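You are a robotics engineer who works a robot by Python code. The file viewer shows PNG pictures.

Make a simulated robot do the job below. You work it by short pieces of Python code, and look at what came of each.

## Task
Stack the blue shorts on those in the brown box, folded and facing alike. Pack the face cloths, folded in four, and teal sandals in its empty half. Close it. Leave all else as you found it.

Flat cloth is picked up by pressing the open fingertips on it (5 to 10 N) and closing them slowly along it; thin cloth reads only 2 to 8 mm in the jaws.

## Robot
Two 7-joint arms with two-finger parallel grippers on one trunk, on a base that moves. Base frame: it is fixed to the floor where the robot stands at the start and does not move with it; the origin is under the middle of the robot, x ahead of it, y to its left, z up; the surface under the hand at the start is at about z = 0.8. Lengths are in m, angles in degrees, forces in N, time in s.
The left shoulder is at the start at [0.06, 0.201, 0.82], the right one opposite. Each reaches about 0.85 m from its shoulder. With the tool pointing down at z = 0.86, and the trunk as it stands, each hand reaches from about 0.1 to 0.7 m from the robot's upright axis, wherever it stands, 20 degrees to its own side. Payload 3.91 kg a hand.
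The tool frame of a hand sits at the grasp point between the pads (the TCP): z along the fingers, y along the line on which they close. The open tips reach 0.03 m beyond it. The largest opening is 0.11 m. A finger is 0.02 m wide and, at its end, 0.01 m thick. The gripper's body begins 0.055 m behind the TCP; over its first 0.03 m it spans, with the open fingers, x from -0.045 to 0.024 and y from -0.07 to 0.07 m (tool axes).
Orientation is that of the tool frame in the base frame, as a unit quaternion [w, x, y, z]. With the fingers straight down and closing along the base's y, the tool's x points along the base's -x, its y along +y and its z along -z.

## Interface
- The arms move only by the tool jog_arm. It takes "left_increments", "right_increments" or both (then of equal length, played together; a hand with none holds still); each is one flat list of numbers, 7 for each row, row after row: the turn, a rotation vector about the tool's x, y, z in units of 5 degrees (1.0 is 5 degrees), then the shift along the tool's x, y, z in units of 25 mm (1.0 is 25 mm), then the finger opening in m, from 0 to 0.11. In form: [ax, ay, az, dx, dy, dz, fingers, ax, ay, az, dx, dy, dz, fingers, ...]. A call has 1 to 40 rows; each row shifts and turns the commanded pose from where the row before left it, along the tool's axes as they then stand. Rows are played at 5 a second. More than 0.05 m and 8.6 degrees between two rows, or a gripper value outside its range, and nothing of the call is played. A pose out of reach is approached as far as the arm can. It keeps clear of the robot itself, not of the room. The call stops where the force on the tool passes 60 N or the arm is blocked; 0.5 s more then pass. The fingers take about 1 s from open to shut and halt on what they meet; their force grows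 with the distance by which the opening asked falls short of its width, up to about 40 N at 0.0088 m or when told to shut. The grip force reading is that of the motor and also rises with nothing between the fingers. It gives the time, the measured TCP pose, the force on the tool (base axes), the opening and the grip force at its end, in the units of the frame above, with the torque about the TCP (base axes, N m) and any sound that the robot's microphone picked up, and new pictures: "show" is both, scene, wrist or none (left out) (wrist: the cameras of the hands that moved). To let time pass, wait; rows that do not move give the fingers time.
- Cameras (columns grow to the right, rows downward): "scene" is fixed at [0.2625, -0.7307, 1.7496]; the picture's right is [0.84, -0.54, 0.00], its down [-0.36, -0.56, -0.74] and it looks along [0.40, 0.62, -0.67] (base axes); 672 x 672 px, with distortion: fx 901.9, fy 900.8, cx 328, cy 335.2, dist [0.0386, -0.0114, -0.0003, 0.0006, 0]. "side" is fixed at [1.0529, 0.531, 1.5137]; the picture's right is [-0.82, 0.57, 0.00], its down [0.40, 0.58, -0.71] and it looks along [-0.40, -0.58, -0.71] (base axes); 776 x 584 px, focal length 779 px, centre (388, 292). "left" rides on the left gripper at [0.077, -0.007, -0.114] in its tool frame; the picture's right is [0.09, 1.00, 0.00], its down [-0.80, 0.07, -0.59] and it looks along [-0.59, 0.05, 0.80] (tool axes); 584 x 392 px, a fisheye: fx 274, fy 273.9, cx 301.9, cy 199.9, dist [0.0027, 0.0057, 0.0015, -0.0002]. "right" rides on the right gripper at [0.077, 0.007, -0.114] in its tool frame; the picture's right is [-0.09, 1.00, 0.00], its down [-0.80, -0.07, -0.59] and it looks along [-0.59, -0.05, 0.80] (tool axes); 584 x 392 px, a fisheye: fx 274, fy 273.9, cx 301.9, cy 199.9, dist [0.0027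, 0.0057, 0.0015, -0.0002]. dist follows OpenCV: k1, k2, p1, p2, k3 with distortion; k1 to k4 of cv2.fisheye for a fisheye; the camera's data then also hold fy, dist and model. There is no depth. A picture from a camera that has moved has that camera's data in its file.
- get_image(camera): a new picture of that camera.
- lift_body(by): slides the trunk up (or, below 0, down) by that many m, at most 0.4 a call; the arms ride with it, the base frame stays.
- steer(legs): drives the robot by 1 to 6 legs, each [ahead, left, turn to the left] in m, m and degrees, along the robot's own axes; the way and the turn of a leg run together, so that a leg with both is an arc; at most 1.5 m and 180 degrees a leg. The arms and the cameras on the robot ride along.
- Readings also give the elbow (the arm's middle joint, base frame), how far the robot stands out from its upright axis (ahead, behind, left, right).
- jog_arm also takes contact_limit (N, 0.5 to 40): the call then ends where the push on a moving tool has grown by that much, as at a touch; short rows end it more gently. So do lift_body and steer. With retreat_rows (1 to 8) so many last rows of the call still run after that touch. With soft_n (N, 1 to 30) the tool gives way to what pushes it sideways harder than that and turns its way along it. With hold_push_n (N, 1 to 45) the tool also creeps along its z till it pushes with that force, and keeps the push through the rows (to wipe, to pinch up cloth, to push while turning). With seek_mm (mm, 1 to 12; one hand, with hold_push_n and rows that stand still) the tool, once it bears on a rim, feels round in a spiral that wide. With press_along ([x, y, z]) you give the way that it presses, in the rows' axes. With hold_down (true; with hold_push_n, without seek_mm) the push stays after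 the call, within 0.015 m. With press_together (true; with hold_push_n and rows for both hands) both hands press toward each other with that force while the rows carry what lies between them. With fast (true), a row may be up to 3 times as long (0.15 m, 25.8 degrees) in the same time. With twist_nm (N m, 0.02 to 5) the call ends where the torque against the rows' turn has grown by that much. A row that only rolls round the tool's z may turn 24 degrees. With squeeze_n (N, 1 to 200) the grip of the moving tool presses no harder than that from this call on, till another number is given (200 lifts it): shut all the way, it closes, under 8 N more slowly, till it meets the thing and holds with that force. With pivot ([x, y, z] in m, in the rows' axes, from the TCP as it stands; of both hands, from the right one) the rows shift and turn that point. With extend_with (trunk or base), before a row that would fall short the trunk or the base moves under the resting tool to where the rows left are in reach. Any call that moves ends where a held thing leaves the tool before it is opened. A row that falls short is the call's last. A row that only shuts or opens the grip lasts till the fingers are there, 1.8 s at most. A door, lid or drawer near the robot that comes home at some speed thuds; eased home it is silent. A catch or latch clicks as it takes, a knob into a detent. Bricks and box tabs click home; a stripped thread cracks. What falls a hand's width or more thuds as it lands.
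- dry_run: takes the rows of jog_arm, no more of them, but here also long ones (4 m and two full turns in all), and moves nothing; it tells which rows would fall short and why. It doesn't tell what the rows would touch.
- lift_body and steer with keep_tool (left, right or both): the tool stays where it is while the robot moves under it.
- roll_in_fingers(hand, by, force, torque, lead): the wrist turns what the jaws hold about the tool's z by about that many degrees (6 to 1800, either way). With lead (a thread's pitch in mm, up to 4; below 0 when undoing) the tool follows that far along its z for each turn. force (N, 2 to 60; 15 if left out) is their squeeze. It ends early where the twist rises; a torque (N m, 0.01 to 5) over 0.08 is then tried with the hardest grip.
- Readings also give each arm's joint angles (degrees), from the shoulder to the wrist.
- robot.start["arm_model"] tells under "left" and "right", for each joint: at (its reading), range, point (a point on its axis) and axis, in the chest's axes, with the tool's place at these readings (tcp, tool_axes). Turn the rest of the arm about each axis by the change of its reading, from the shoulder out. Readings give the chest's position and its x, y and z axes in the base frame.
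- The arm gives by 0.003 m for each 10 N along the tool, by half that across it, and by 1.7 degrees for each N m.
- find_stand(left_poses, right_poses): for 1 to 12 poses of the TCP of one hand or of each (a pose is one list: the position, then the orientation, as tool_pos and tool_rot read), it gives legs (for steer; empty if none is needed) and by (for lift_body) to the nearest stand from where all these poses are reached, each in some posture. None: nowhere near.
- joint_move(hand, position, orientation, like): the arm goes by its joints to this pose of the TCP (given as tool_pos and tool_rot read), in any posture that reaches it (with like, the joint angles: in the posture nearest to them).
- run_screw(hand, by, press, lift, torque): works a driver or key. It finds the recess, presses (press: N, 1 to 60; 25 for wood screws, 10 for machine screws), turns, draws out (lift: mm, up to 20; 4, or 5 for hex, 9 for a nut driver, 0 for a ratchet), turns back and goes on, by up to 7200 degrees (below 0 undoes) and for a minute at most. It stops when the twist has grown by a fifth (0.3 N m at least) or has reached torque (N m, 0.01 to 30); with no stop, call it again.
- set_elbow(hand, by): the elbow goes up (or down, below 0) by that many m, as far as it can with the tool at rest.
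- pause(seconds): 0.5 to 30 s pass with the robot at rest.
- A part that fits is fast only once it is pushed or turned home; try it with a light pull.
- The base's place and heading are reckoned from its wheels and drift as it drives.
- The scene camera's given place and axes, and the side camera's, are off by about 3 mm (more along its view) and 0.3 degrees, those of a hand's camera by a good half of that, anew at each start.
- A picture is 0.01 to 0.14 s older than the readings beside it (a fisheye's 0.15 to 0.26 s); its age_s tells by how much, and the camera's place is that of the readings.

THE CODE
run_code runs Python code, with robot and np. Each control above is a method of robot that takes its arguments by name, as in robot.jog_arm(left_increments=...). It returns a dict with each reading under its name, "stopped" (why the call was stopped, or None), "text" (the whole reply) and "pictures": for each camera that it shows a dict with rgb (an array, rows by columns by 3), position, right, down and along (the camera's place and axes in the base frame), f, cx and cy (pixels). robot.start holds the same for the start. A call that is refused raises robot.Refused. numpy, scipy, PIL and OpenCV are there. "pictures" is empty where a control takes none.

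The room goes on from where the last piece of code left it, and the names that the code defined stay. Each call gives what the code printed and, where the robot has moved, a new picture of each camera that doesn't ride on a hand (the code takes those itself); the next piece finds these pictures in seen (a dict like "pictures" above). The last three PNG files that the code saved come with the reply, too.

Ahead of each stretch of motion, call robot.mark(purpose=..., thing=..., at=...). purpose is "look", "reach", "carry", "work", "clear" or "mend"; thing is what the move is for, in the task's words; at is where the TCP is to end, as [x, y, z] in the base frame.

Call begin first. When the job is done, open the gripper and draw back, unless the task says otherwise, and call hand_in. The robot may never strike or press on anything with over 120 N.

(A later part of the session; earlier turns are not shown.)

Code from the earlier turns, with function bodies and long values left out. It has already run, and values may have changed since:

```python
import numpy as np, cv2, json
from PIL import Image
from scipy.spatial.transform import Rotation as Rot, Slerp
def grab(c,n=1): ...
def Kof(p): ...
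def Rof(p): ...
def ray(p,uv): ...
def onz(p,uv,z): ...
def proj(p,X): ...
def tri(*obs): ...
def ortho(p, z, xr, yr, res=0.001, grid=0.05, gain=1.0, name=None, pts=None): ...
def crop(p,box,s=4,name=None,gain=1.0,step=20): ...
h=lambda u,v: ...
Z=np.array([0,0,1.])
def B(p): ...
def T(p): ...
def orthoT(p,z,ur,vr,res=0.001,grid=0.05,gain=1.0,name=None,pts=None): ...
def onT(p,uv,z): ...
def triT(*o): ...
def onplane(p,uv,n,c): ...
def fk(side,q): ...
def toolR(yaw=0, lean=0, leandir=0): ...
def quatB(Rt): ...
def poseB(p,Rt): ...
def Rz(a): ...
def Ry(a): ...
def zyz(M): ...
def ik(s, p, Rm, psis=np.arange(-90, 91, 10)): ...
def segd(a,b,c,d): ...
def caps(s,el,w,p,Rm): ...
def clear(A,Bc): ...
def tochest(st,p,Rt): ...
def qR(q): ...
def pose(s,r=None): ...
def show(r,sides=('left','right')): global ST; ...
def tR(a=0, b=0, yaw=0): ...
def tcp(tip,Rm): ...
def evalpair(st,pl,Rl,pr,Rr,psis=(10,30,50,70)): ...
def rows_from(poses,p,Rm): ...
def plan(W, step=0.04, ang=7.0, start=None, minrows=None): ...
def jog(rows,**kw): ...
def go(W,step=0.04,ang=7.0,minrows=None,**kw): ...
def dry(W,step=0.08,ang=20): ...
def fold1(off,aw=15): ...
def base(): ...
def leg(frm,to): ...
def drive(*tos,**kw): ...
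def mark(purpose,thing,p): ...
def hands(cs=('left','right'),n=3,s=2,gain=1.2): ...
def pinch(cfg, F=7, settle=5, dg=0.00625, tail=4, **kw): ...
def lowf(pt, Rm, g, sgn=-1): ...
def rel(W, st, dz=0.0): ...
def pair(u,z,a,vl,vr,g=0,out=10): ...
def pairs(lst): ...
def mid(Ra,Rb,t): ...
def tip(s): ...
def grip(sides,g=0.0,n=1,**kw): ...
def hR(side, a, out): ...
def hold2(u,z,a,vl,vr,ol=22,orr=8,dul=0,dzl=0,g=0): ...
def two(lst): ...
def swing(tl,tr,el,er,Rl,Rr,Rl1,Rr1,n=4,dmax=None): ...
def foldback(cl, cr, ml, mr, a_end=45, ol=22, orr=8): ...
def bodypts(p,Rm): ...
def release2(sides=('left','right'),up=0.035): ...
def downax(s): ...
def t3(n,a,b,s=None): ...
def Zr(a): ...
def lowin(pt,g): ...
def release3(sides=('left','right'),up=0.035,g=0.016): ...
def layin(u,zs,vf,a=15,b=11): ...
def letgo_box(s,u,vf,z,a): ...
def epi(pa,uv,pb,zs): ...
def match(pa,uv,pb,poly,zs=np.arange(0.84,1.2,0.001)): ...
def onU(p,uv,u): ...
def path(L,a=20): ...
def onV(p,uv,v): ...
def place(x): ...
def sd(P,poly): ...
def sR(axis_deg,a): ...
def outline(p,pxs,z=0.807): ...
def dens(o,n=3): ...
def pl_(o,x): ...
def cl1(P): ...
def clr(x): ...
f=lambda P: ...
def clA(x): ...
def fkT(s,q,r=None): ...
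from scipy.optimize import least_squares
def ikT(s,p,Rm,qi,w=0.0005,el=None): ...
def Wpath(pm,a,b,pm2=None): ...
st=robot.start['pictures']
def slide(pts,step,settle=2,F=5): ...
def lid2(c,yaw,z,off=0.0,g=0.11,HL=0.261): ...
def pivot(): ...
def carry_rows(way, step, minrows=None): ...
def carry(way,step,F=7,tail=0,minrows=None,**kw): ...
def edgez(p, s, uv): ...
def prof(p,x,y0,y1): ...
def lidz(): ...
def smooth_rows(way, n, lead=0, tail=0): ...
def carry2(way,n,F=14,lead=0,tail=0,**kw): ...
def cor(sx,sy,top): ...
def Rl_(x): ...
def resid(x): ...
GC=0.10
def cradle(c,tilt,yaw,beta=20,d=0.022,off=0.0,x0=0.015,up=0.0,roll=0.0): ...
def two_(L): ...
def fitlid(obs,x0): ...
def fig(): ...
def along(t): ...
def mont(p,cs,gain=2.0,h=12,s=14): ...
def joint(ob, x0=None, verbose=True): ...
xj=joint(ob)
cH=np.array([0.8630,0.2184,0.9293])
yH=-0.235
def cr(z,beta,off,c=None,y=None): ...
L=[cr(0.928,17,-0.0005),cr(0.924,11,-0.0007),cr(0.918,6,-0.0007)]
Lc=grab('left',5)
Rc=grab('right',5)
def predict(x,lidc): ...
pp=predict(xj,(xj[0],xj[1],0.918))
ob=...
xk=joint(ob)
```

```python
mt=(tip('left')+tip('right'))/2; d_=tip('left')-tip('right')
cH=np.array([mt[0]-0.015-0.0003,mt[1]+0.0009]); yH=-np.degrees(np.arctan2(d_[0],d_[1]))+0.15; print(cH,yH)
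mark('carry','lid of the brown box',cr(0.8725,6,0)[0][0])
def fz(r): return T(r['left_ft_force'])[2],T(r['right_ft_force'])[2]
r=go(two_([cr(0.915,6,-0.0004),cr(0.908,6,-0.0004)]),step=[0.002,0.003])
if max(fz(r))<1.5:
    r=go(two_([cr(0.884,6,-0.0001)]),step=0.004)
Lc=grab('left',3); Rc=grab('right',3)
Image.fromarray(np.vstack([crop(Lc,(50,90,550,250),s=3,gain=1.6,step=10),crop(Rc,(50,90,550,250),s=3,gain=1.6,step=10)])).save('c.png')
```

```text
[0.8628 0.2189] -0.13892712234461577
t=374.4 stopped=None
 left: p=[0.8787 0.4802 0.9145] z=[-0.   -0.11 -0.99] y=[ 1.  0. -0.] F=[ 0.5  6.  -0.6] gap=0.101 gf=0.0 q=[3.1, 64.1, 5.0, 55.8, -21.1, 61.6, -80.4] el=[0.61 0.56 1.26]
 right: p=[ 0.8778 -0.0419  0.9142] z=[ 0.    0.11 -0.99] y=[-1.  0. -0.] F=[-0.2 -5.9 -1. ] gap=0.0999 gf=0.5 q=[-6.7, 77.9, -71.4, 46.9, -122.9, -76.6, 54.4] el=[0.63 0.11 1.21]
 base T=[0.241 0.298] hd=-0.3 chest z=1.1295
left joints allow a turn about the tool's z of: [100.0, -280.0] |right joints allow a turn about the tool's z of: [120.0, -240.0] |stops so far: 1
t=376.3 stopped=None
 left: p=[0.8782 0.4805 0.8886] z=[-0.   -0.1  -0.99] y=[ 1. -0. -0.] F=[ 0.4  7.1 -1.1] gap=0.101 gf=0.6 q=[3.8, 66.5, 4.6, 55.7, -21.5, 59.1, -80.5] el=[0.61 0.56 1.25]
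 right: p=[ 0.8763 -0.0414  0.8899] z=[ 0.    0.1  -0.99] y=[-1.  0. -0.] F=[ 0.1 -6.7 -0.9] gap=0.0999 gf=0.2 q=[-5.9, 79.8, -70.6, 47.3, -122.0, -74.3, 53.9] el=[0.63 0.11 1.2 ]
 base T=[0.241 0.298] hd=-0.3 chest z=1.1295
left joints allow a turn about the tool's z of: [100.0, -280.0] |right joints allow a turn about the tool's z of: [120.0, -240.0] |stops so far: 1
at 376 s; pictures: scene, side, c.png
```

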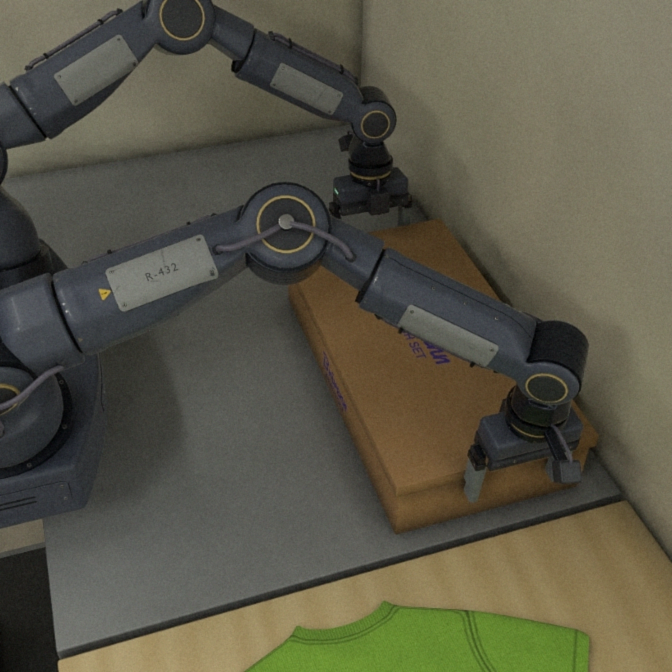

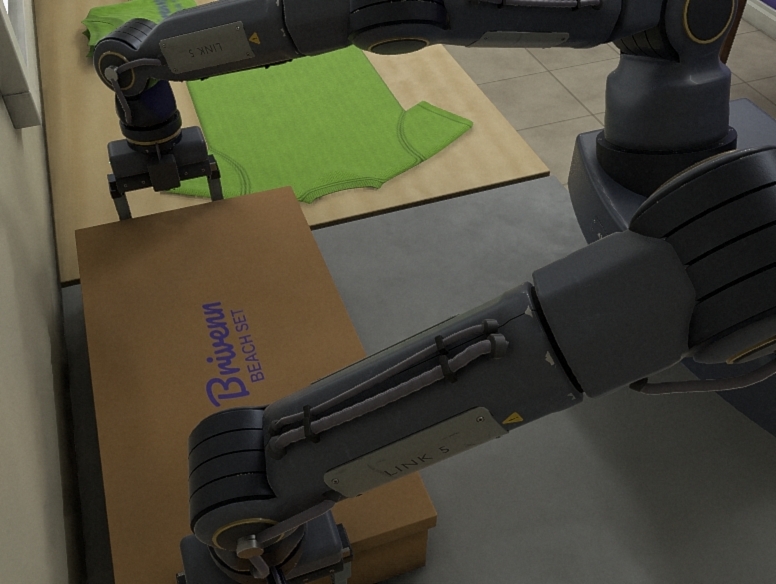

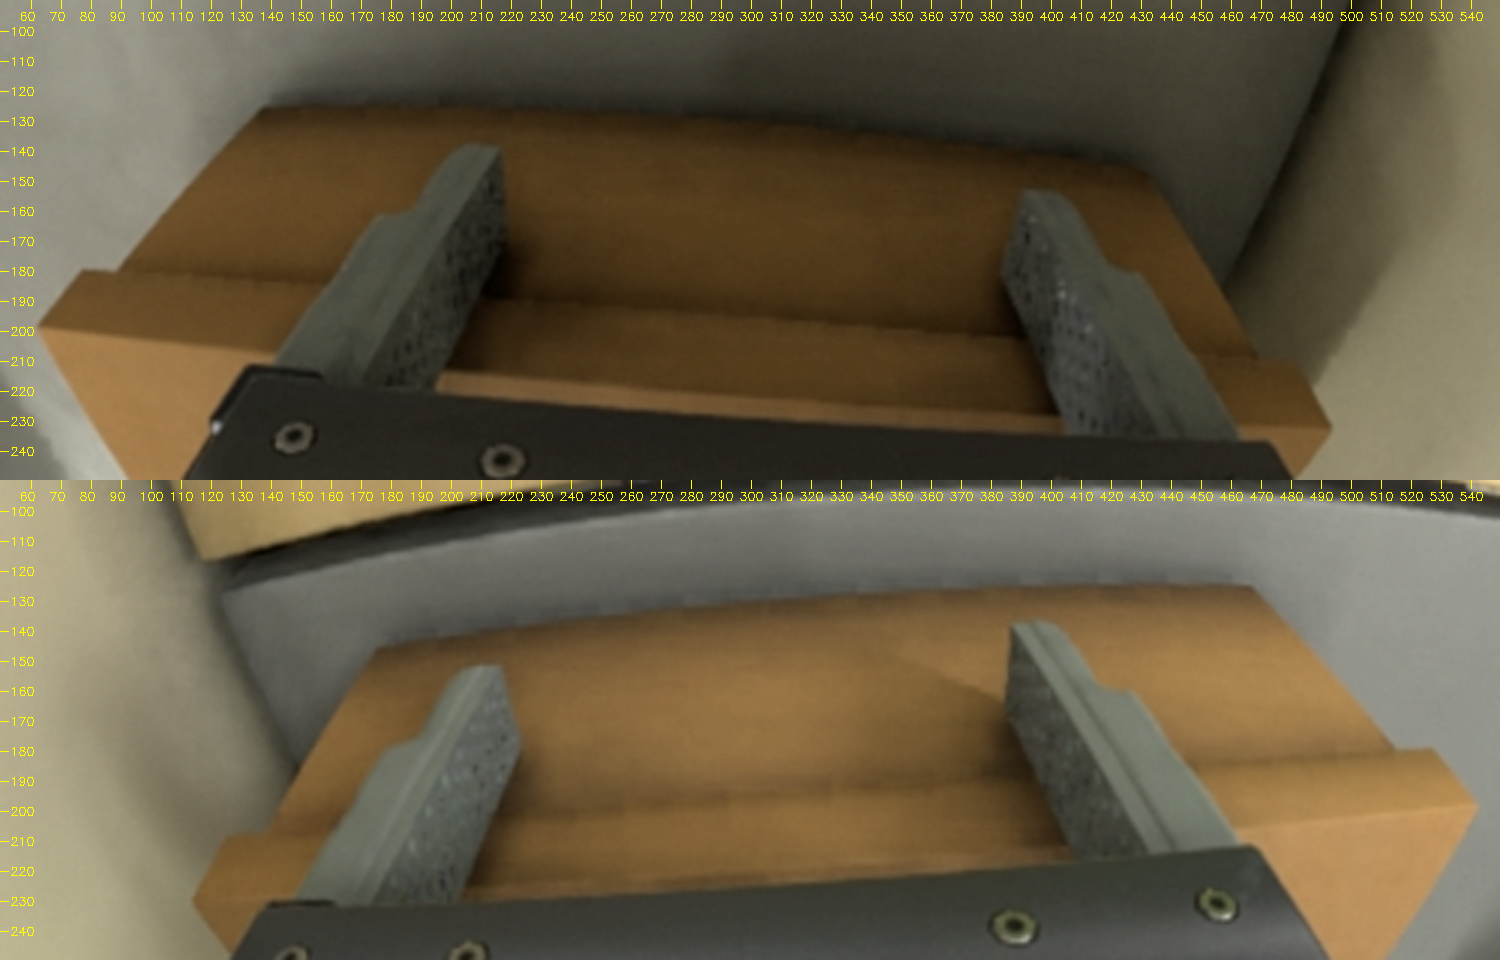

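```python
r=go(two_([cr(0.874,6,0.0002),cr(0.8695,6,0.0003)]),step=[0.004,0.002])
print('fz',fz(r))
mark('clear','lid of the brown box',cr(0.8695,6,0.018)[0][0])
r=go(two_([cr(0.8695,6,0.005),cr(0.874,6,0.018)]),step=[0.003,0.008])
Lc=grab('left',5); Rc=grab('right',5)
pp=predict(xk,(xk[0],xk[1],0.8725)); print(pp)
Image.fromarray(np.vstack([crop(Lc,(50,90,550,250),s=3,gain=1.6,step=10),crop(Rc,(50,90,550,250),s=3,gain=1.6,step=10)])).save('c.png')
Image.fromarray(mont(Lc,pp['L'],1.9)).save('ml.png'); Image.fromarray(mont(Rc,pp['R'],1.5)).save('mr.png')
```

```text
t=377.7 stopped=None
 left: p=[0.8791 0.4802 0.879 ] z=[ 0.01 -0.1  -0.99] y=[ 1.   -0.    0.01] F=[-0.9  7.6  5.1] gap=0.101 gf=0.1 q=[4.1, 67.7, 4.6, 55.2, -21.7, 57.9, -80.7] el=[0.61 0.56 1.24]
 right: p=[ 0.8769 -0.042   0.8775] z=[ 0.01  0.1  -0.99] y=[-1.    0.   -0.01] F=[-0.4 -6.7  4.3] gap=0.0999 gf=0.1 q=[-5.0, 81.1, -70.2, 46.4, -121.5, -73.2, 53.9] el=[0.63 0.1  1.19]
 base T=[0.241 0.298] hd=-0.3 chest z=1.1296
left joints allow a turn about the tool's z of: [100.0, -280.0] |right joints allow a turn about the tool's z of: [120.0, -240.0] |heard: snap |stops so far: 1
fz (np.float64(5.1), np.float64(4.3))
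t=379.7 stopped=None
 left: p=[0.8777 0.4952 0.8763] z=[-0.   -0.1  -0.99] y=[ 1. -0. -0.] F=[0.3 0.1 0.1] gap=0.101 gf=0.1 q=[5.6, 67.3, 4.6, 55.4, -21.7, 58.1, -82.1] el=[0.61 0.57 1.24]
 right: p=[ 0.8771 -0.056   0.8774] z=[-0.01  0.1  -0.99] y=[-1. -0.  0.] F=[ 0.1  0.4 -0.4] gap=0.0999 gf=0.0 q=[-2.7, 81.1, -70.4, 43.9, -121.9, -74.8, 53.3] el=[0.63 0.09 1.18]
 base T=[0.241 0.298] hd=-0.3 chest z=1.1294
left joints allow a turn about the tool's z of: [100.0, -280.0] |right joints allow a turn about the tool's z of: [120.0, -230.0] |stops so far: 1
{'L': [(136, 147), (80, 222), (430, 169), (472, 251), (85, 199), (71, 219), (471, 227), (481, 249)], 'R': [(175, 167), (134, 249), (469, 147), (524, 221), (135, 225), (124, 247), (519, 198), (533, 218)]}
at 380 s; pictures: scene, side, c.png, ml.png, mr.png
```

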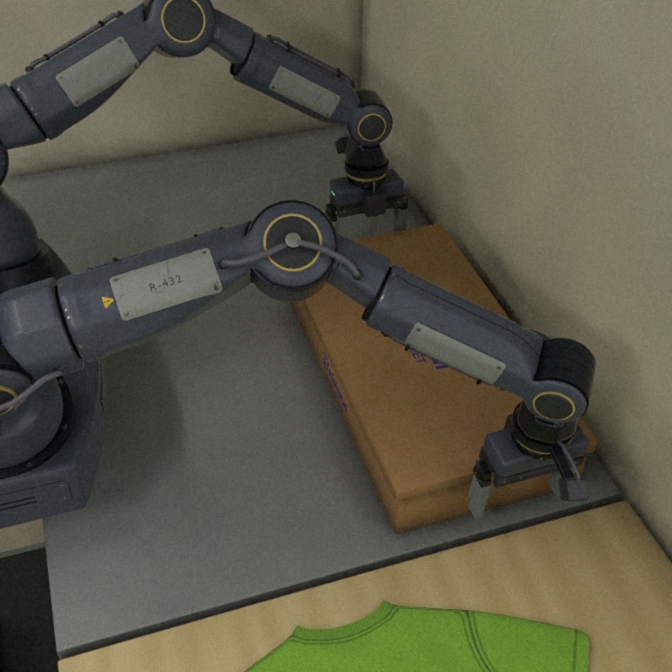

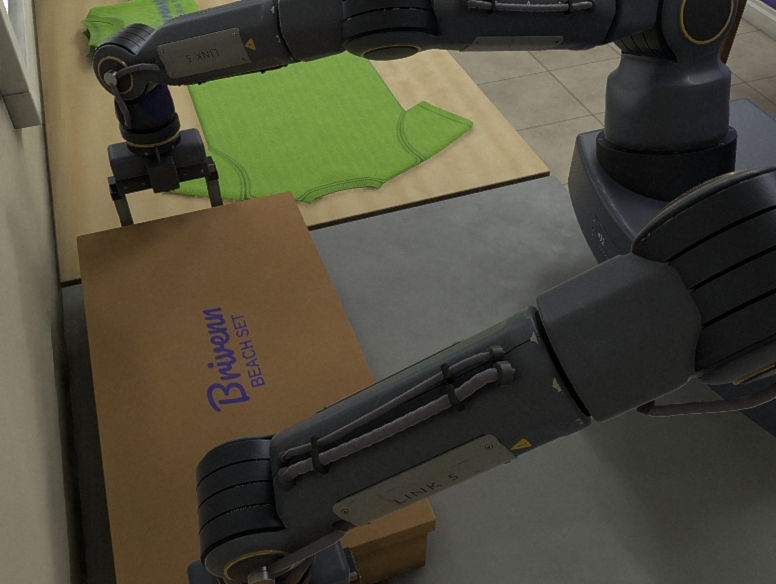

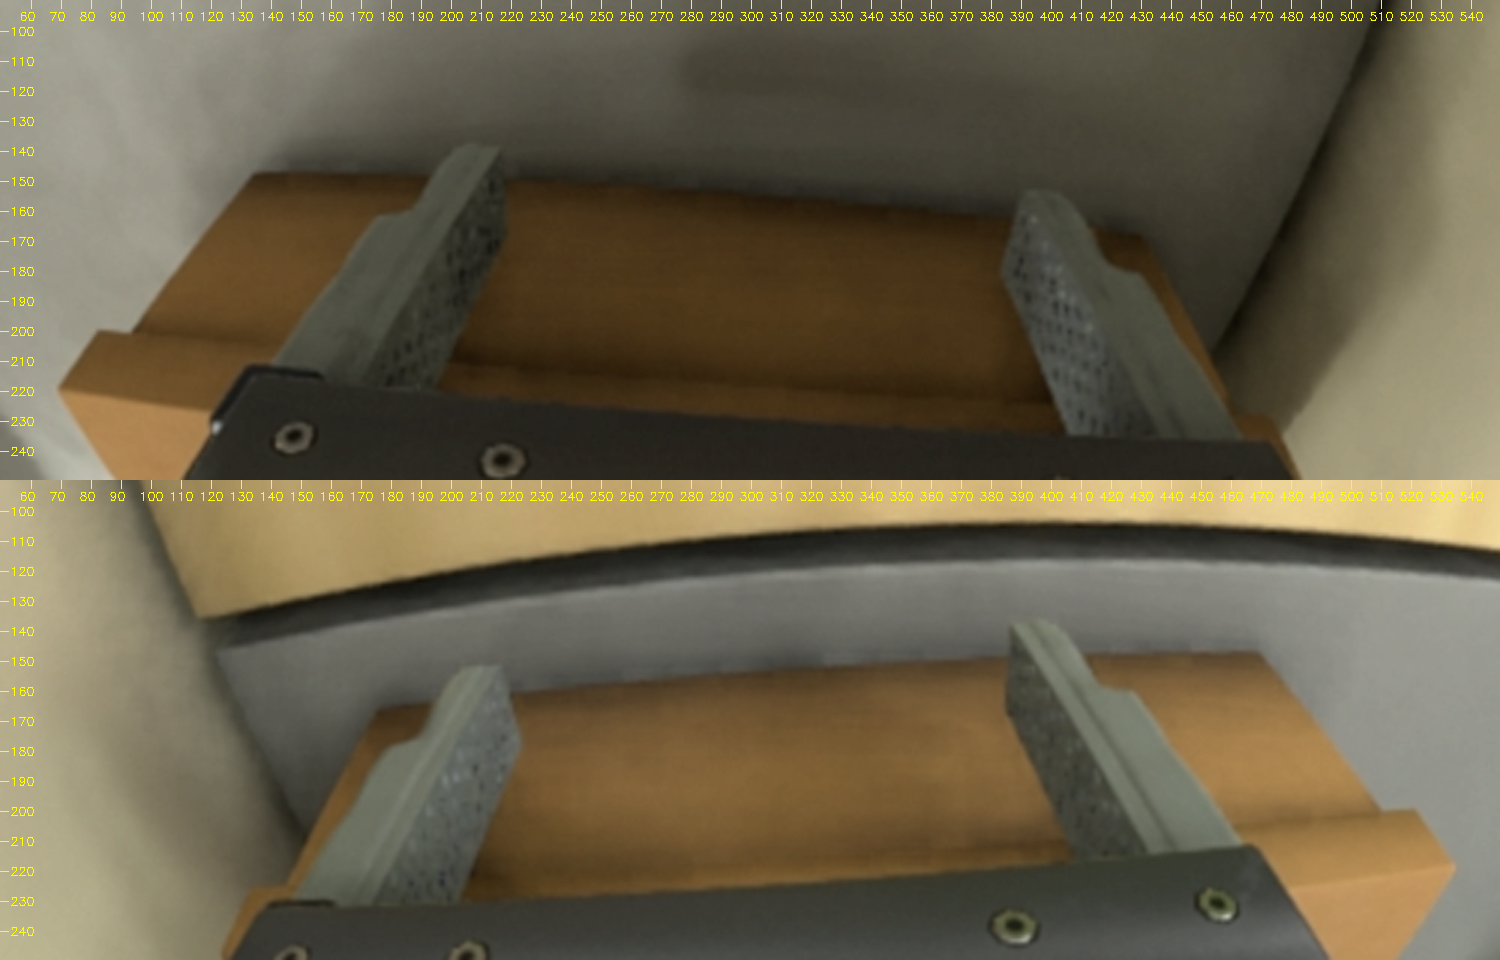

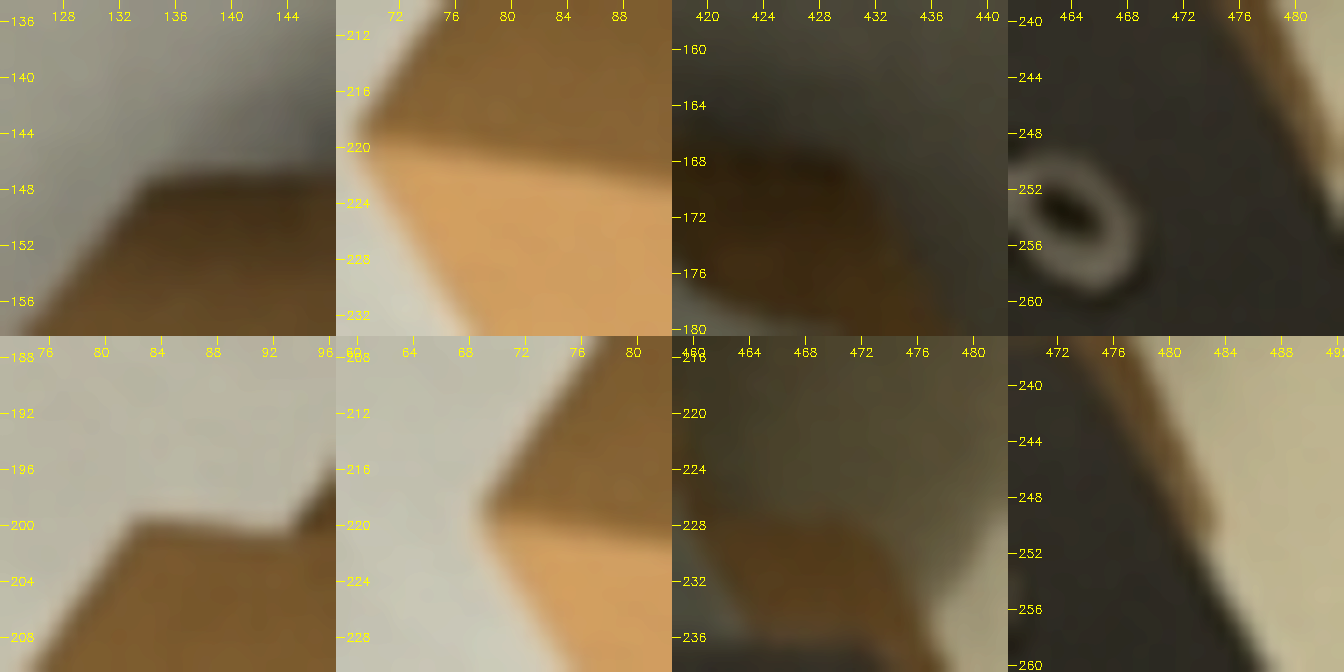

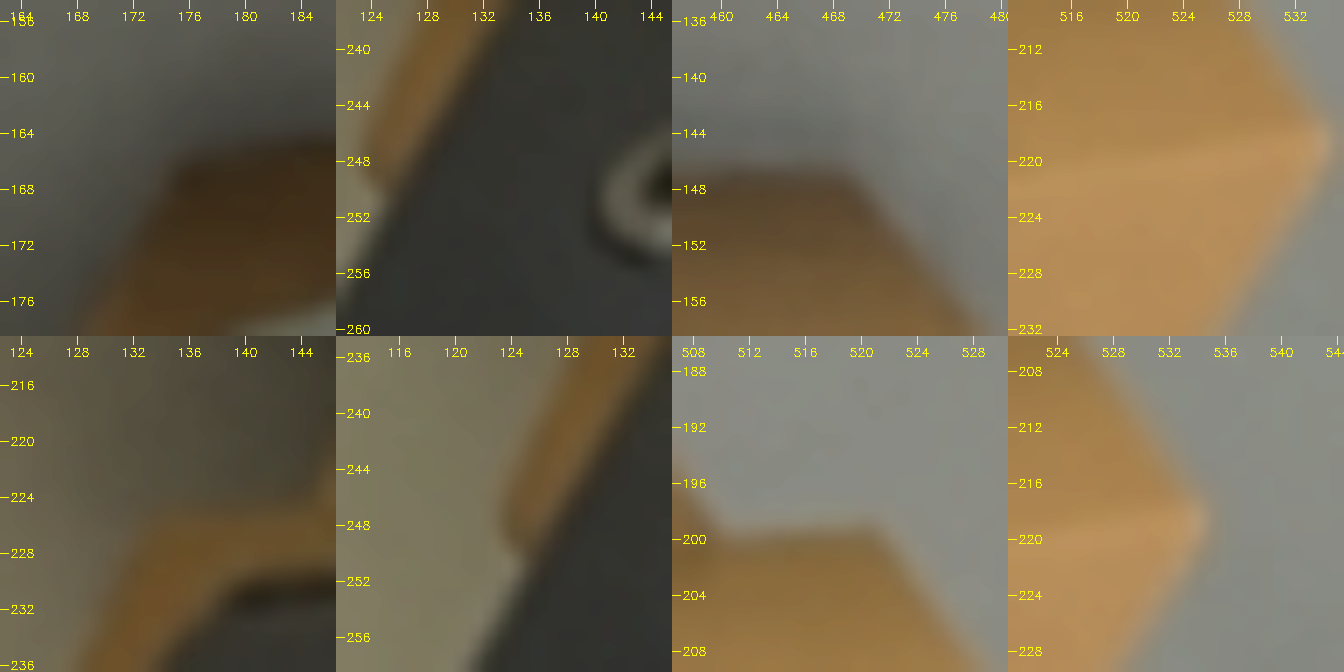

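```python
ob=[('L','box',-1,0,(134,147.2)),('L','box',1,0,(430,167.7)),
    ('L','lid',-1,0,(82.2,199.3)),('L','lid',-1,1,(68.4,218.6)),('L','lid',1,0,(472.3,228)),('L','lid',1,1,(483.6,249.5)),
    ('R','box',1,0,(175.2,166)),('R','box',-1,0,(469.3,146.8)),
    ('R','lid',1,0,(133.8,225.6)),('R','lid',1,1,(123,247.5)),('R','lid',-1,0,(521.3,198.8)),('R','lid',-1,1,(535,218.3))]
xf=joint(ob,np.r_[xk[:6],xk[0],xk[1],0.8725,0,0,0,0.0098,0.0191,np.zeros(12)])
Q=Rl_(xf[6:12])
for sx in (-1,1):
    for sy in (-1,1): print(sx,sy,(xf[6:9]+Q@cor(sx,sy,1)).round(4))
D=grab('side',3)
print('side cam lid corners',onT(D,(77,237),0.8915),onT(D,(293,192),0.8915))
```

```text
box [ 0.8606  0.2195 -0.1358  0.2587  0.4911  0.089 ] 
lid [ 0.8605  0.2195  0.8742  0.0879 -0.0397 -0.24  ] oversize 0.0101 H 0.019
cams [-0.0003 -0.0006  0.0002  0.0131 -0.0415 -0.0736  0.0003  0.0006  0.0008  0.019  -0.0611  0.0536]
rms px 0.14
lid-box du,dv,dyaw -0.0001 -0.0 -0.1 +- 0.0004 0.0003 0.06
-1 -1 [ 0.7249 -0.0309  0.8936]
-1 1 [0.727  0.4711 0.8933]
1 -1 [ 0.9939 -0.032   0.894 ]
1 1 [0.996  0.47   0.8937]
side cam lid corners [ 0.9948 -0.0271  0.8915] [ 0.7243 -0.0236  0.8915]
at 380 s; pictures: none, as the robot has not moved
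```

```python
cH=np.array([0.8628,0.2191]); yH=-0.2
mark('work','lid of the brown box',cr(0.8742,6,0)[0][0])
r=go(two_([cr(0.8735,6,0.003),cr(0.8735,6,-0.0011)]),step=[0.007,0.002])
z0=(tip('left')[2],tip('right')[2]); f0=fz(r)
sq=(T(r['left_ft_force'])[1]-T(r['right_ft_force'])[1])/2; print('squeeze',sq)
if 2.5<sq<14:
    z=[0,0,0,0,0,0,GC]*5
    up=[float(x) for x in pose('left')[1].T@Z]; print(up,pose('right')[1].T@Z)
    r=jog({'left':z,'right':z},hold_push_n=2.2,press_along=up)
    print('rise',tip('left')[2]-z0[0],tip('right')[2]-z0[1],'fz',f0,fz(r))
Lc=grab('left',3); Rc=grab('right',3)
Image.fromarray(np.vstack([crop(Lc,(50,90,550,250),s=3,gain=1.6,step=10),crop(Rc,(50,90,550,250),s=3,gain=1.6,step=10)])).save('c.png')
```

```text
t=380.7 stopped=None
 left: p=[0.8795 0.4802 0.8795] z=[-0.   -0.1  -0.99] y=[ 1. -0. -0.] F=[-0.1  2.8  0.4] gap=0.101 gf=0.0 q=[4.0, 67.7, 4.5, 55.0, -21.6, 58.5, -80.6] el=[0.61 0.56 1.24]
 right: p=[ 0.8771 -0.0421  0.8796] z=[-0.    0.11 -0.99] y=[-1.    0.01  0.  ] F=[ 2.4 -3.  -0.2] gap=0.0999 gf=0.0 q=[-4.7, 80.9, -70.2, 46.0, -121.5, -74.3, 54.0] el=[0.63 0.1  1.19]
 base T=[0.241 0.298] hd=-0.3 chest z=1.1294
left joints allow a turn about the tool's z of: [100.0, -280.0] |right joints allow a turn about the tool's z of: [120.0, -240.0] |stops so far: 1
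squeeze 2.8738637493725543
[-0.1026385838790192, -0.0009775864809185714, -0.994718234186939] [-0.1107  0.0032 -0.9939]
t=382.2 stopped=None
 left: p=[0.8794 0.4802 0.8821] z=[-0.   -0.1  -0.99] y=[ 1. -0. -0.] F=[ 0.1  3.6 -0.6] gap=0.101 gf=0.1 q=[3.9, 67.4, 4.5, 55.1, -21.6, 58.7, -80.6] el=[0.61 0.56 1.24]
 right: p=[ 0.8766 -0.042   0.8812] z=[-0.    0.11 -0.99] y=[-1.    0.01  0.  ] F=[-0.3 -3.4 -1.1] gap=0.0999 gf=0.2 q=[-4.9, 80.7, -70.3, 46.2, -121.6, -74.3, 54.0] el=[0.63 0.1  1.19]
 base T=[0.241 0.298] hd=-0.3 chest z=1.1294
left joints allow a turn about the tool's z of: [100.0, -280.0] |right joints allow a turn about the tool's z of: [120.0, -240.0] |heard: pop |stops so far: 1
rise 0.0025963509865742918 0.0015999999999999348 fz (np.float64(0.4), np.float64(-0.2)) (np.float64(-0.6), np.float64(-1.1))
at 382 s; pictures: scene, side, c.png
```

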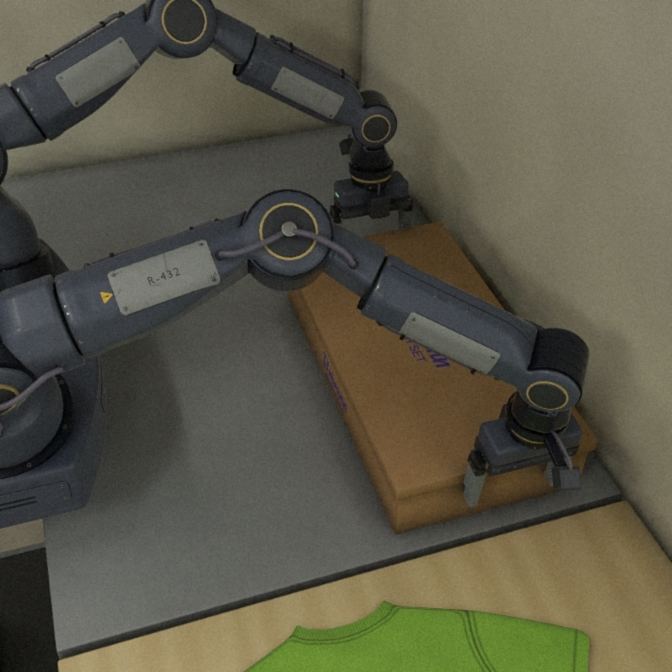

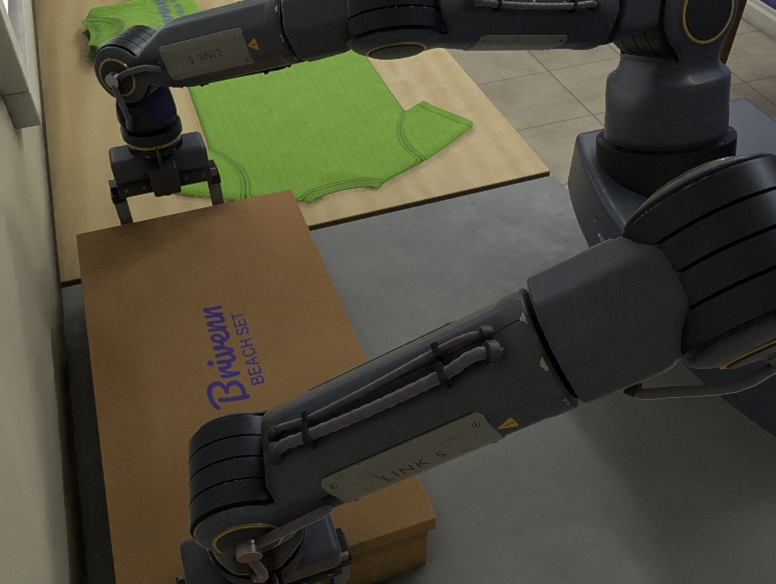

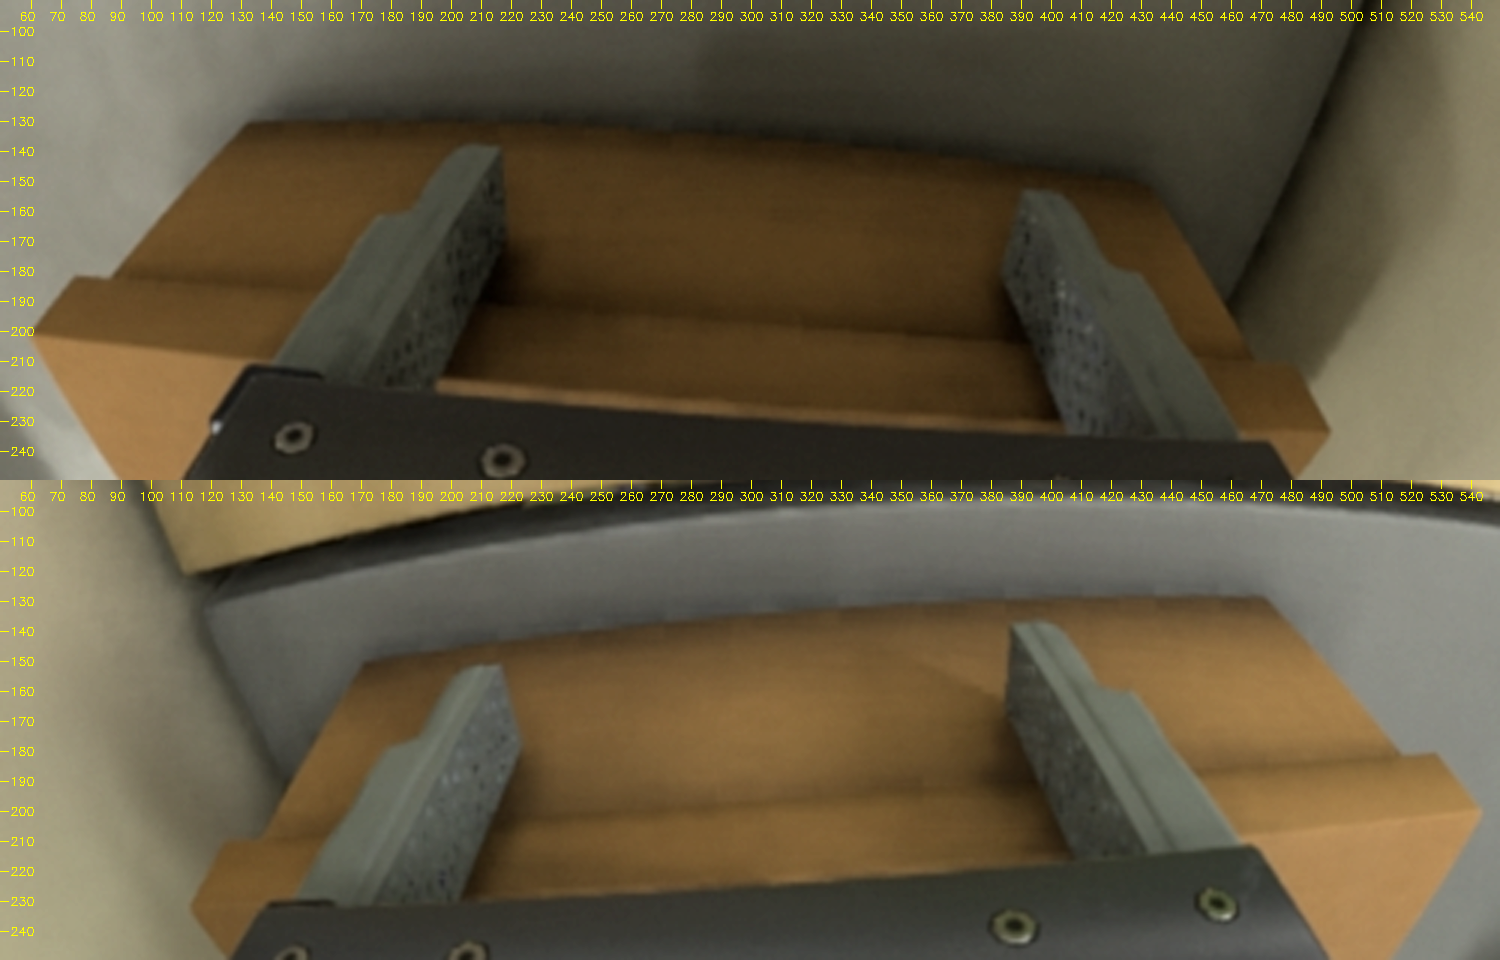

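```python
mark('mend','lid of the brown box',cr(0.8742,6,0)[0][0])
cH=np.array([0.8630,0.2191]); yH=-0.2
r=go(two_([cr(0.877,6,-0.0009),cr(0.8945,6,-0.0009)]),step=[0.001,0.005])
Lc=grab('left',3); Rc=grab('right',3)
Image.fromarray(np.vstack([crop(Lc,(50,90,550,250),s=3,gain=1.6,step=10),crop(Rc,(50,90,550,250),s=3,gain=1.6,step=10)])).save('c.png')
r=go(two_([cr(0.884,6,-0.0003)]),step=0.004)
if max(fz(r))<1.0:
    r=go(two_([cr(0.875,6,0.0),cr(0.869,6,0.0)]),step=[0.004,0.002]); print(fz(r))
```

```text
t=383.9 stopped=None
 left: p=[0.8787 0.4797 0.9011] z=[ 0.   -0.11 -0.99] y=[ 1. -0.  0.] F=[ 0.2  5.3 -0.7] gap=0.101 gf=0.1 q=[3.6, 65.2, 5.0, 56.1, -21.2, 59.8, -80.4] el=[0.61 0.56 1.26]
 right: p=[ 0.8771 -0.0424  0.9008] z=[ 0.    0.1  -0.99] y=[-1.  0. -0.] F=[-0.3 -5.3 -1.3] gap=0.0999 gf=0.1 q=[-6.2, 79.0, -71.1, 47.0, -122.3, -75.4, 54.1] el=[0.63 0.11 1.2 ]
 base T=[0.241 0.298] hd=-0.3 chest z=1.1294
left joints allow a turn about the tool's z of: [100.0, -280.0] |right joints allow a turn about the tool's z of: [120.0, -240.0] |stops so far: 1
t=384.9 stopped=None
 left: p=[0.8793 0.4801 0.8891] z=[ 0.   -0.1  -0.99] y=[ 1. -0.  0.] F=[ 0.4  6.2 -0.6] gap=0.101 gf=0.2 q=[3.7, 66.5, 4.7, 55.6, -21.6, 58.9, -80.4] el=[0.61 0.56 1.25]
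 right: p=[ 0.877  -0.0418  0.8906] z=[ 0.    0.1  -0.99] y=[-1.  0. -0.] F=[-0.3 -6.4 -0.8] gap=0.0999 gf=0.0 q=[-5.8, 79.9, -70.8, 46.9, -122.0, -74.5, 54.0] el=[0.63 0.11 1.2 ]
 base T=[0.241 0.298] hd=-0.3 chest z=1.1294
left joints allow a turn about the tool's z of: [100.0, -280.0] |right joints allow a turn about the tool's z of: [120.0, -240.0] |stops so far: 1
t=386.5 stopped=None
 left: p=[0.8787 0.4801 0.8782] z=[ 0.   -0.11 -0.99] y=[1. 0. 0.] F=[-0.5  6.2  4. ] gap=0.101 gf=0.1 q=[4.1, 67.8, 4.6, 55.2, -21.6, 58.1, -80.6] el=[0.61 0.56 1.24]
 right: p=[ 0.8772 -0.0419  0.8772] z=[-0.    0.11 -0.99] y=[-1.  0.  0.] F=[-0.3 -6.6  4.4] gap=0.0999 gf=0.2 q=[-4.7, 81.3, -70.3, 45.7, -121.5, -73.9, 54.1] el=[0.63 0.1  1.19]
 base T=[0.241 0.298] hd=-0.3 chest z=1.1296
left joints allow a turn about the tool's z of: [100.0, -280.0] |right joints allow a turn about the tool's z of: [120.0, -240.0] |heard: snap |stops so far: 1
(np.float64(4.0), np.float64(4.4))
at 386 s; pictures: scene, side, c.png
```

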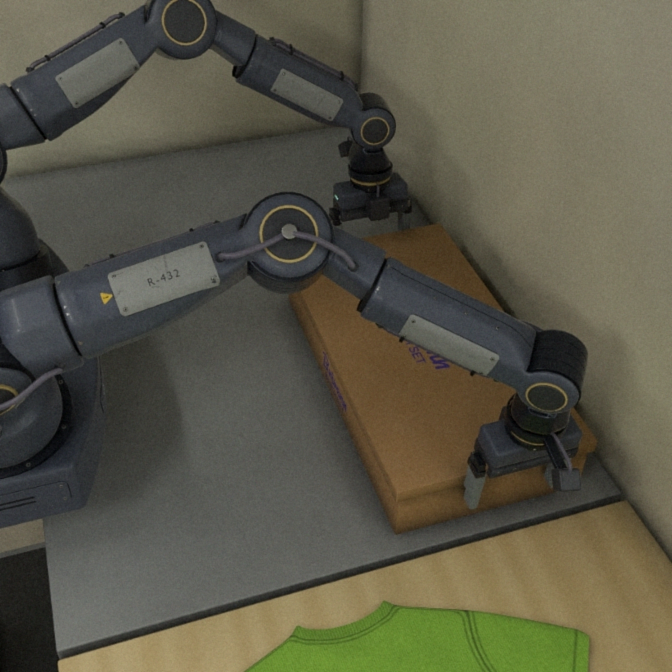

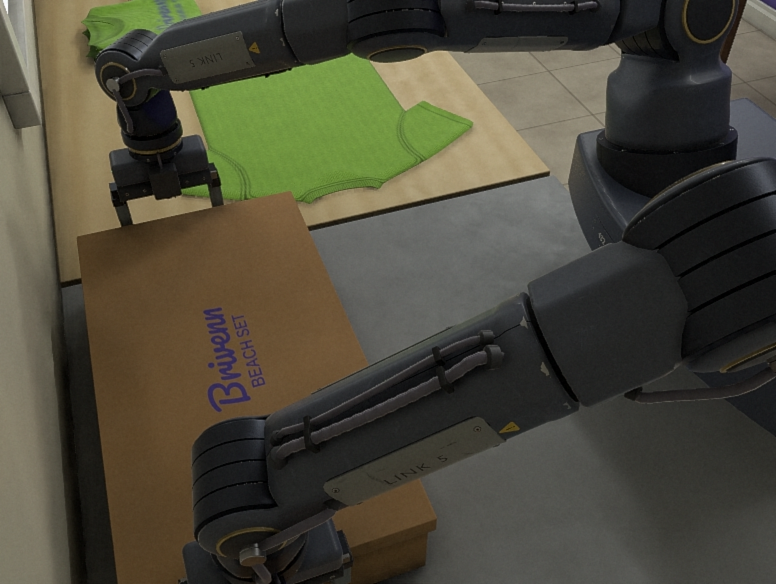

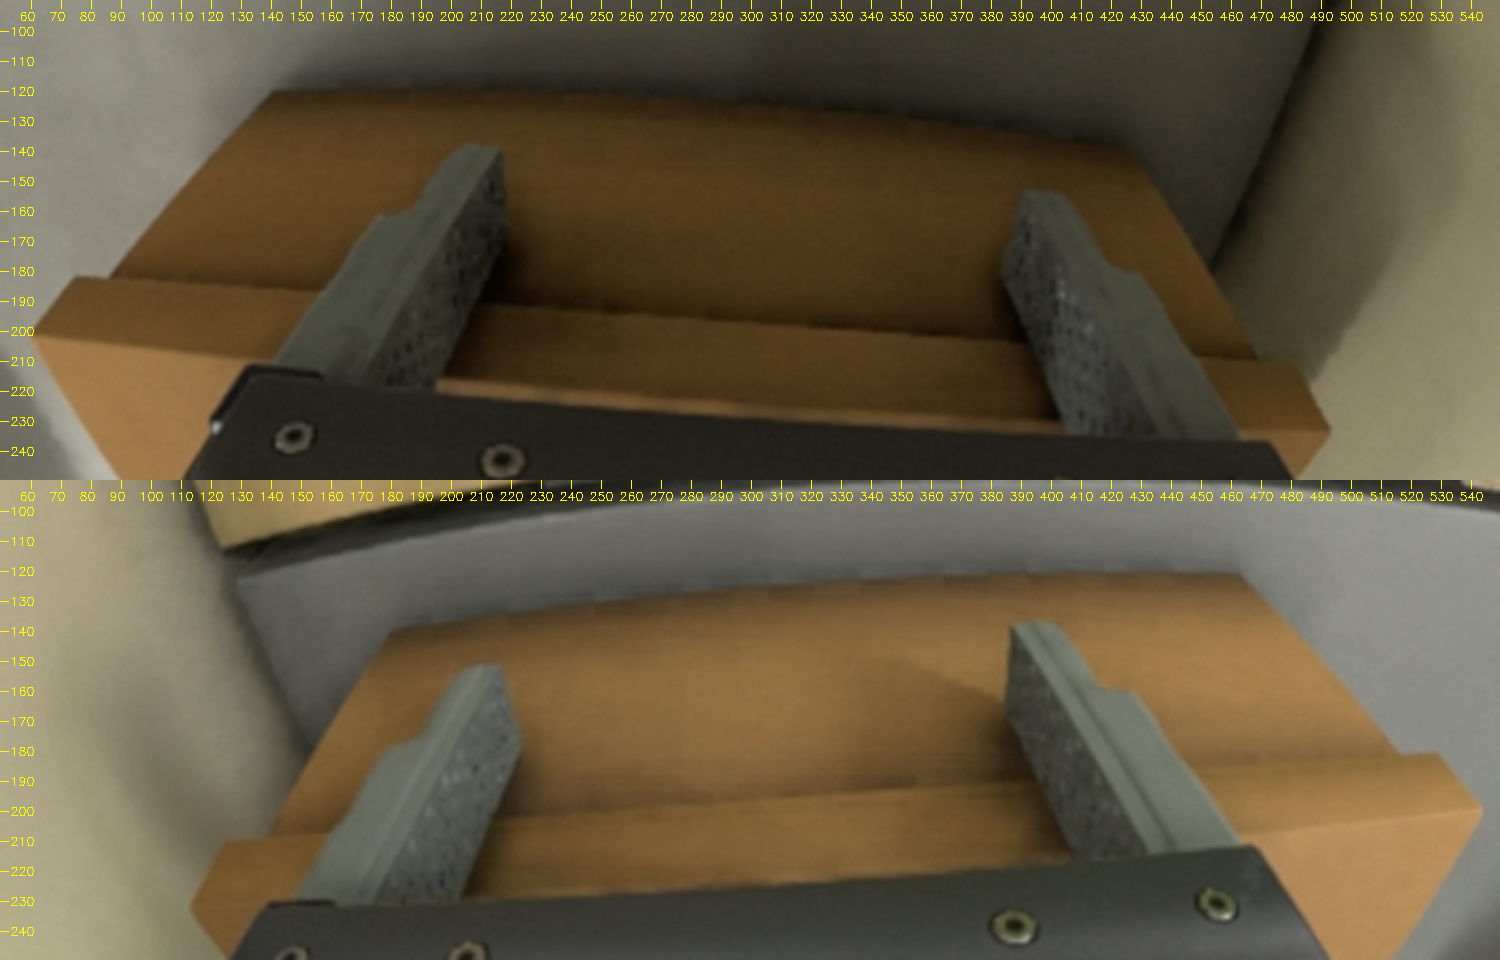

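```python
Wt=two_([cr(0.8705,6,0.005),cr(0.876,6,0.014),cr(0.915,4,0.013),cr(0.932,2,0.0),cr(0.928,0,-0.028),cr(0.920,0,-0.03)])
for s in Wt: print(s,[(w[0]+w[1][:,2]*0.03).round(3) for w in Wt[s]])
r=dry(Wt)
mark('work','lid of the brown box',Wt['left'][-1][0])
r=go(Wt,step=[0.003,0.008,0.016,0.014,0.014,0.006],ang=3)
z=[0,0,0,0,0,0,GC]*7
r=jog({'left':z,'right':z},hold_push_n=10)
print(tip('left'),tip('right'))
```

```text
left [array([0.879, 0.482, 0.847]), array([0.879, 0.491, 0.852]), array([0.879, 0.491, 0.891]), array([0.879, 0.478, 0.909]), array([0.879, 0.451, 0.905]), array([0.879, 0.449, 0.897])]
right [array([ 0.877, -0.044,  0.847]), array([ 0.877, -0.053,  0.852]), array([ 0.877, -0.052,  0.891]), array([ 0.877, -0.04 ,  0.909]), array([ 0.877, -0.013,  0.905]), array([ 0.877, -0.011,  0.897])]
3 rows: every row is in reach
t=389.2 stopped=None
 left: p=[0.8785 0.4465 0.9246] z=[-0.  0. -1.] y=[ 1.   -0.01 -0.  ] F=[ 0.2 -0.3  0.1] gap=0.101 gf=0.1 q=[-4.0, 65.2, 1.8, 55.1, -24.4, 63.6, -73.8] el=[0.61 0.53 1.27]
 right: p=[ 0.8773 -0.0074  0.9246] z=[-0.    0.01 -1.  ] y=[-1.  0.  0.] F=[-0.9  0.7  1.2] gap=0.0999 gf=0.1 q=[-14.6, 79.0, -74.6, 52.0, -124.8, -73.9, 57.8] el=[0.62 0.15 1.22]
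 base T=[0.241 0.298] hd=-0.3 chest z=1.1295
left joints allow a turn about the tool's z of: [110.0, -270.0] |right joints allow a turn about the tool's z of: [110.0, -240.0] |stops so far: 1
t=390.7 stopped=None
 left: p=[0.8785 0.4463 0.9237] z=[ 0.  0. -1.] y=[ 1.   -0.01  0.  ] F=[-2.5 -0.7  9.8] gap=0.101 gf=0.1 q=[-3.9, 65.6, 1.9, 54.5, -24.3, 63.6, -73.9] el=[0.61 0.53 1.27]
 right: p=[ 0.8773 -0.0074  0.9244] z=[ 0.  0. -1.] y=[-1. -0. -0.] F=[-1.   2.1 10.6] gap=0.0999 gf=0.0 q=[-14.4, 79.3, -74.6, 51.5, -124.8, -73.8, 58.0] el=[0.62 0.15 1.22]
 base T=[0.241 0.298] hd=-0.3 chest z=1.1295
left joints allow a turn about the tool's z of: [110.0, -270.0] |right joints allow a turn about the tool's z of: [110.0, -240.0] |stops so far: 1
[0.8785 0.4463 0.8937] [ 0.8773 -0.0074  0.8944]
at 391 s; pictures: scene, side
```

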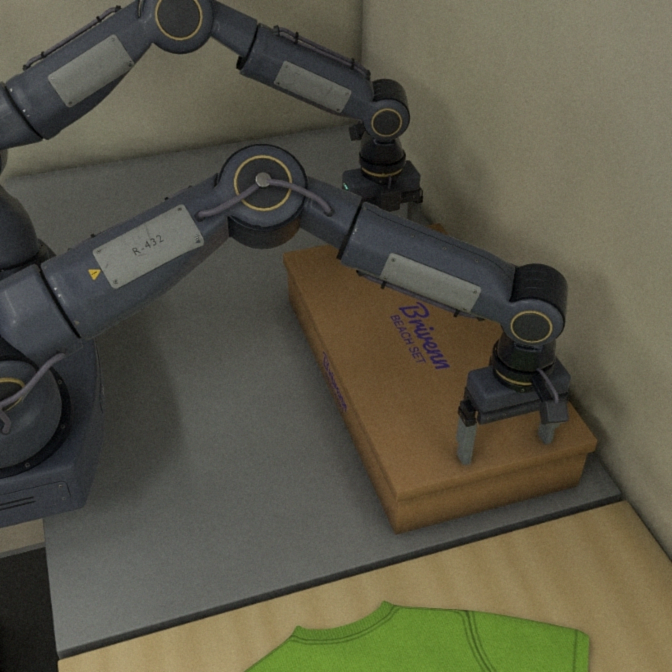

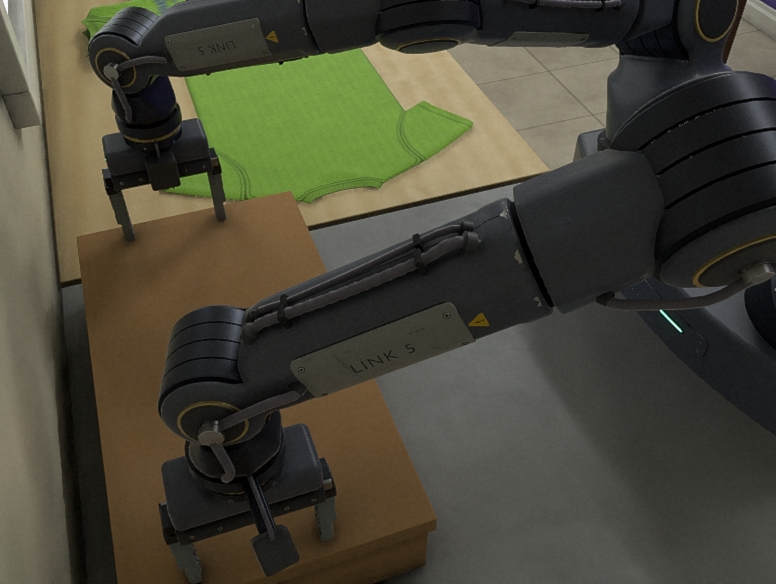

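```python
pl,Rl0=pose('left'); pr,Rr0=pose('right')
W={'left':[(pl+Z*0.012,Rl0,GC),(pl+[-0.015,0.005,0.06],Rl0,GC),(np.array([0.66,0.56,1.03]),Rl0,GC)],
   'right':[(pr+Z*0.012,Rr0,GC),(pr+[-0.015,0,0.06],Rr0,GC),(np.array([0.66,-0.02,1.03]),Rr0,GC)]}
r=dry(W)
mark('clear','lid of the brown box',W['left'][-1][0])
r=go(W,step=[0.006,0.022,0.035])
Sx=grab('scene',4); D=grab('side',4)
Image.fromarray(np.hstack([crop(Sx,(250,190,640,560),s=2,gain=1.5),crop(D,(40,170,460,540),s=2,gain=1.5)])).save('end.png')
Image.fromarray(np.hstack([st['side']['rgb'][:240,:600],D['rgb'][:240,:600]])).save('other.png')
```

```text
4 rows: every row is in reach
t=394.2 stopped=None
 left: p=[0.6602 0.5602 1.0253] z=[ 0.  0. -1.] y=[ 1.   -0.01  0.  ] F=[ 0.2  0.1 -0.2] gap=0.101 gf=0.0 q=[3.9, 20.4, 0.1, 109.4, -25.9, 51.7, -77.5] el=[0.42 0.61 1.42]
 right: p=[ 0.6591 -0.0204  1.0267] z=[-0.  0. -1.] y=[-1. -0.  0.] F=[ 0.   0.3 -0.7] gap=0.0999 gf=0.0 q=[-43.3, 56.3, -89.4, 106.3, -133.3, -63.6, 33.1] el=[0.5  0.21 1.37]
 base T=[0.241 0.298] hd=-0.3 chest z=1.1295
left joints allow a turn about the tool's z of: [100.0, -310.0] |right joints allow a turn about the tool's z of: [150.0, -230.0] |stops so far: 1
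at 394 s; pictures: scene, side, end.png, other.png
```

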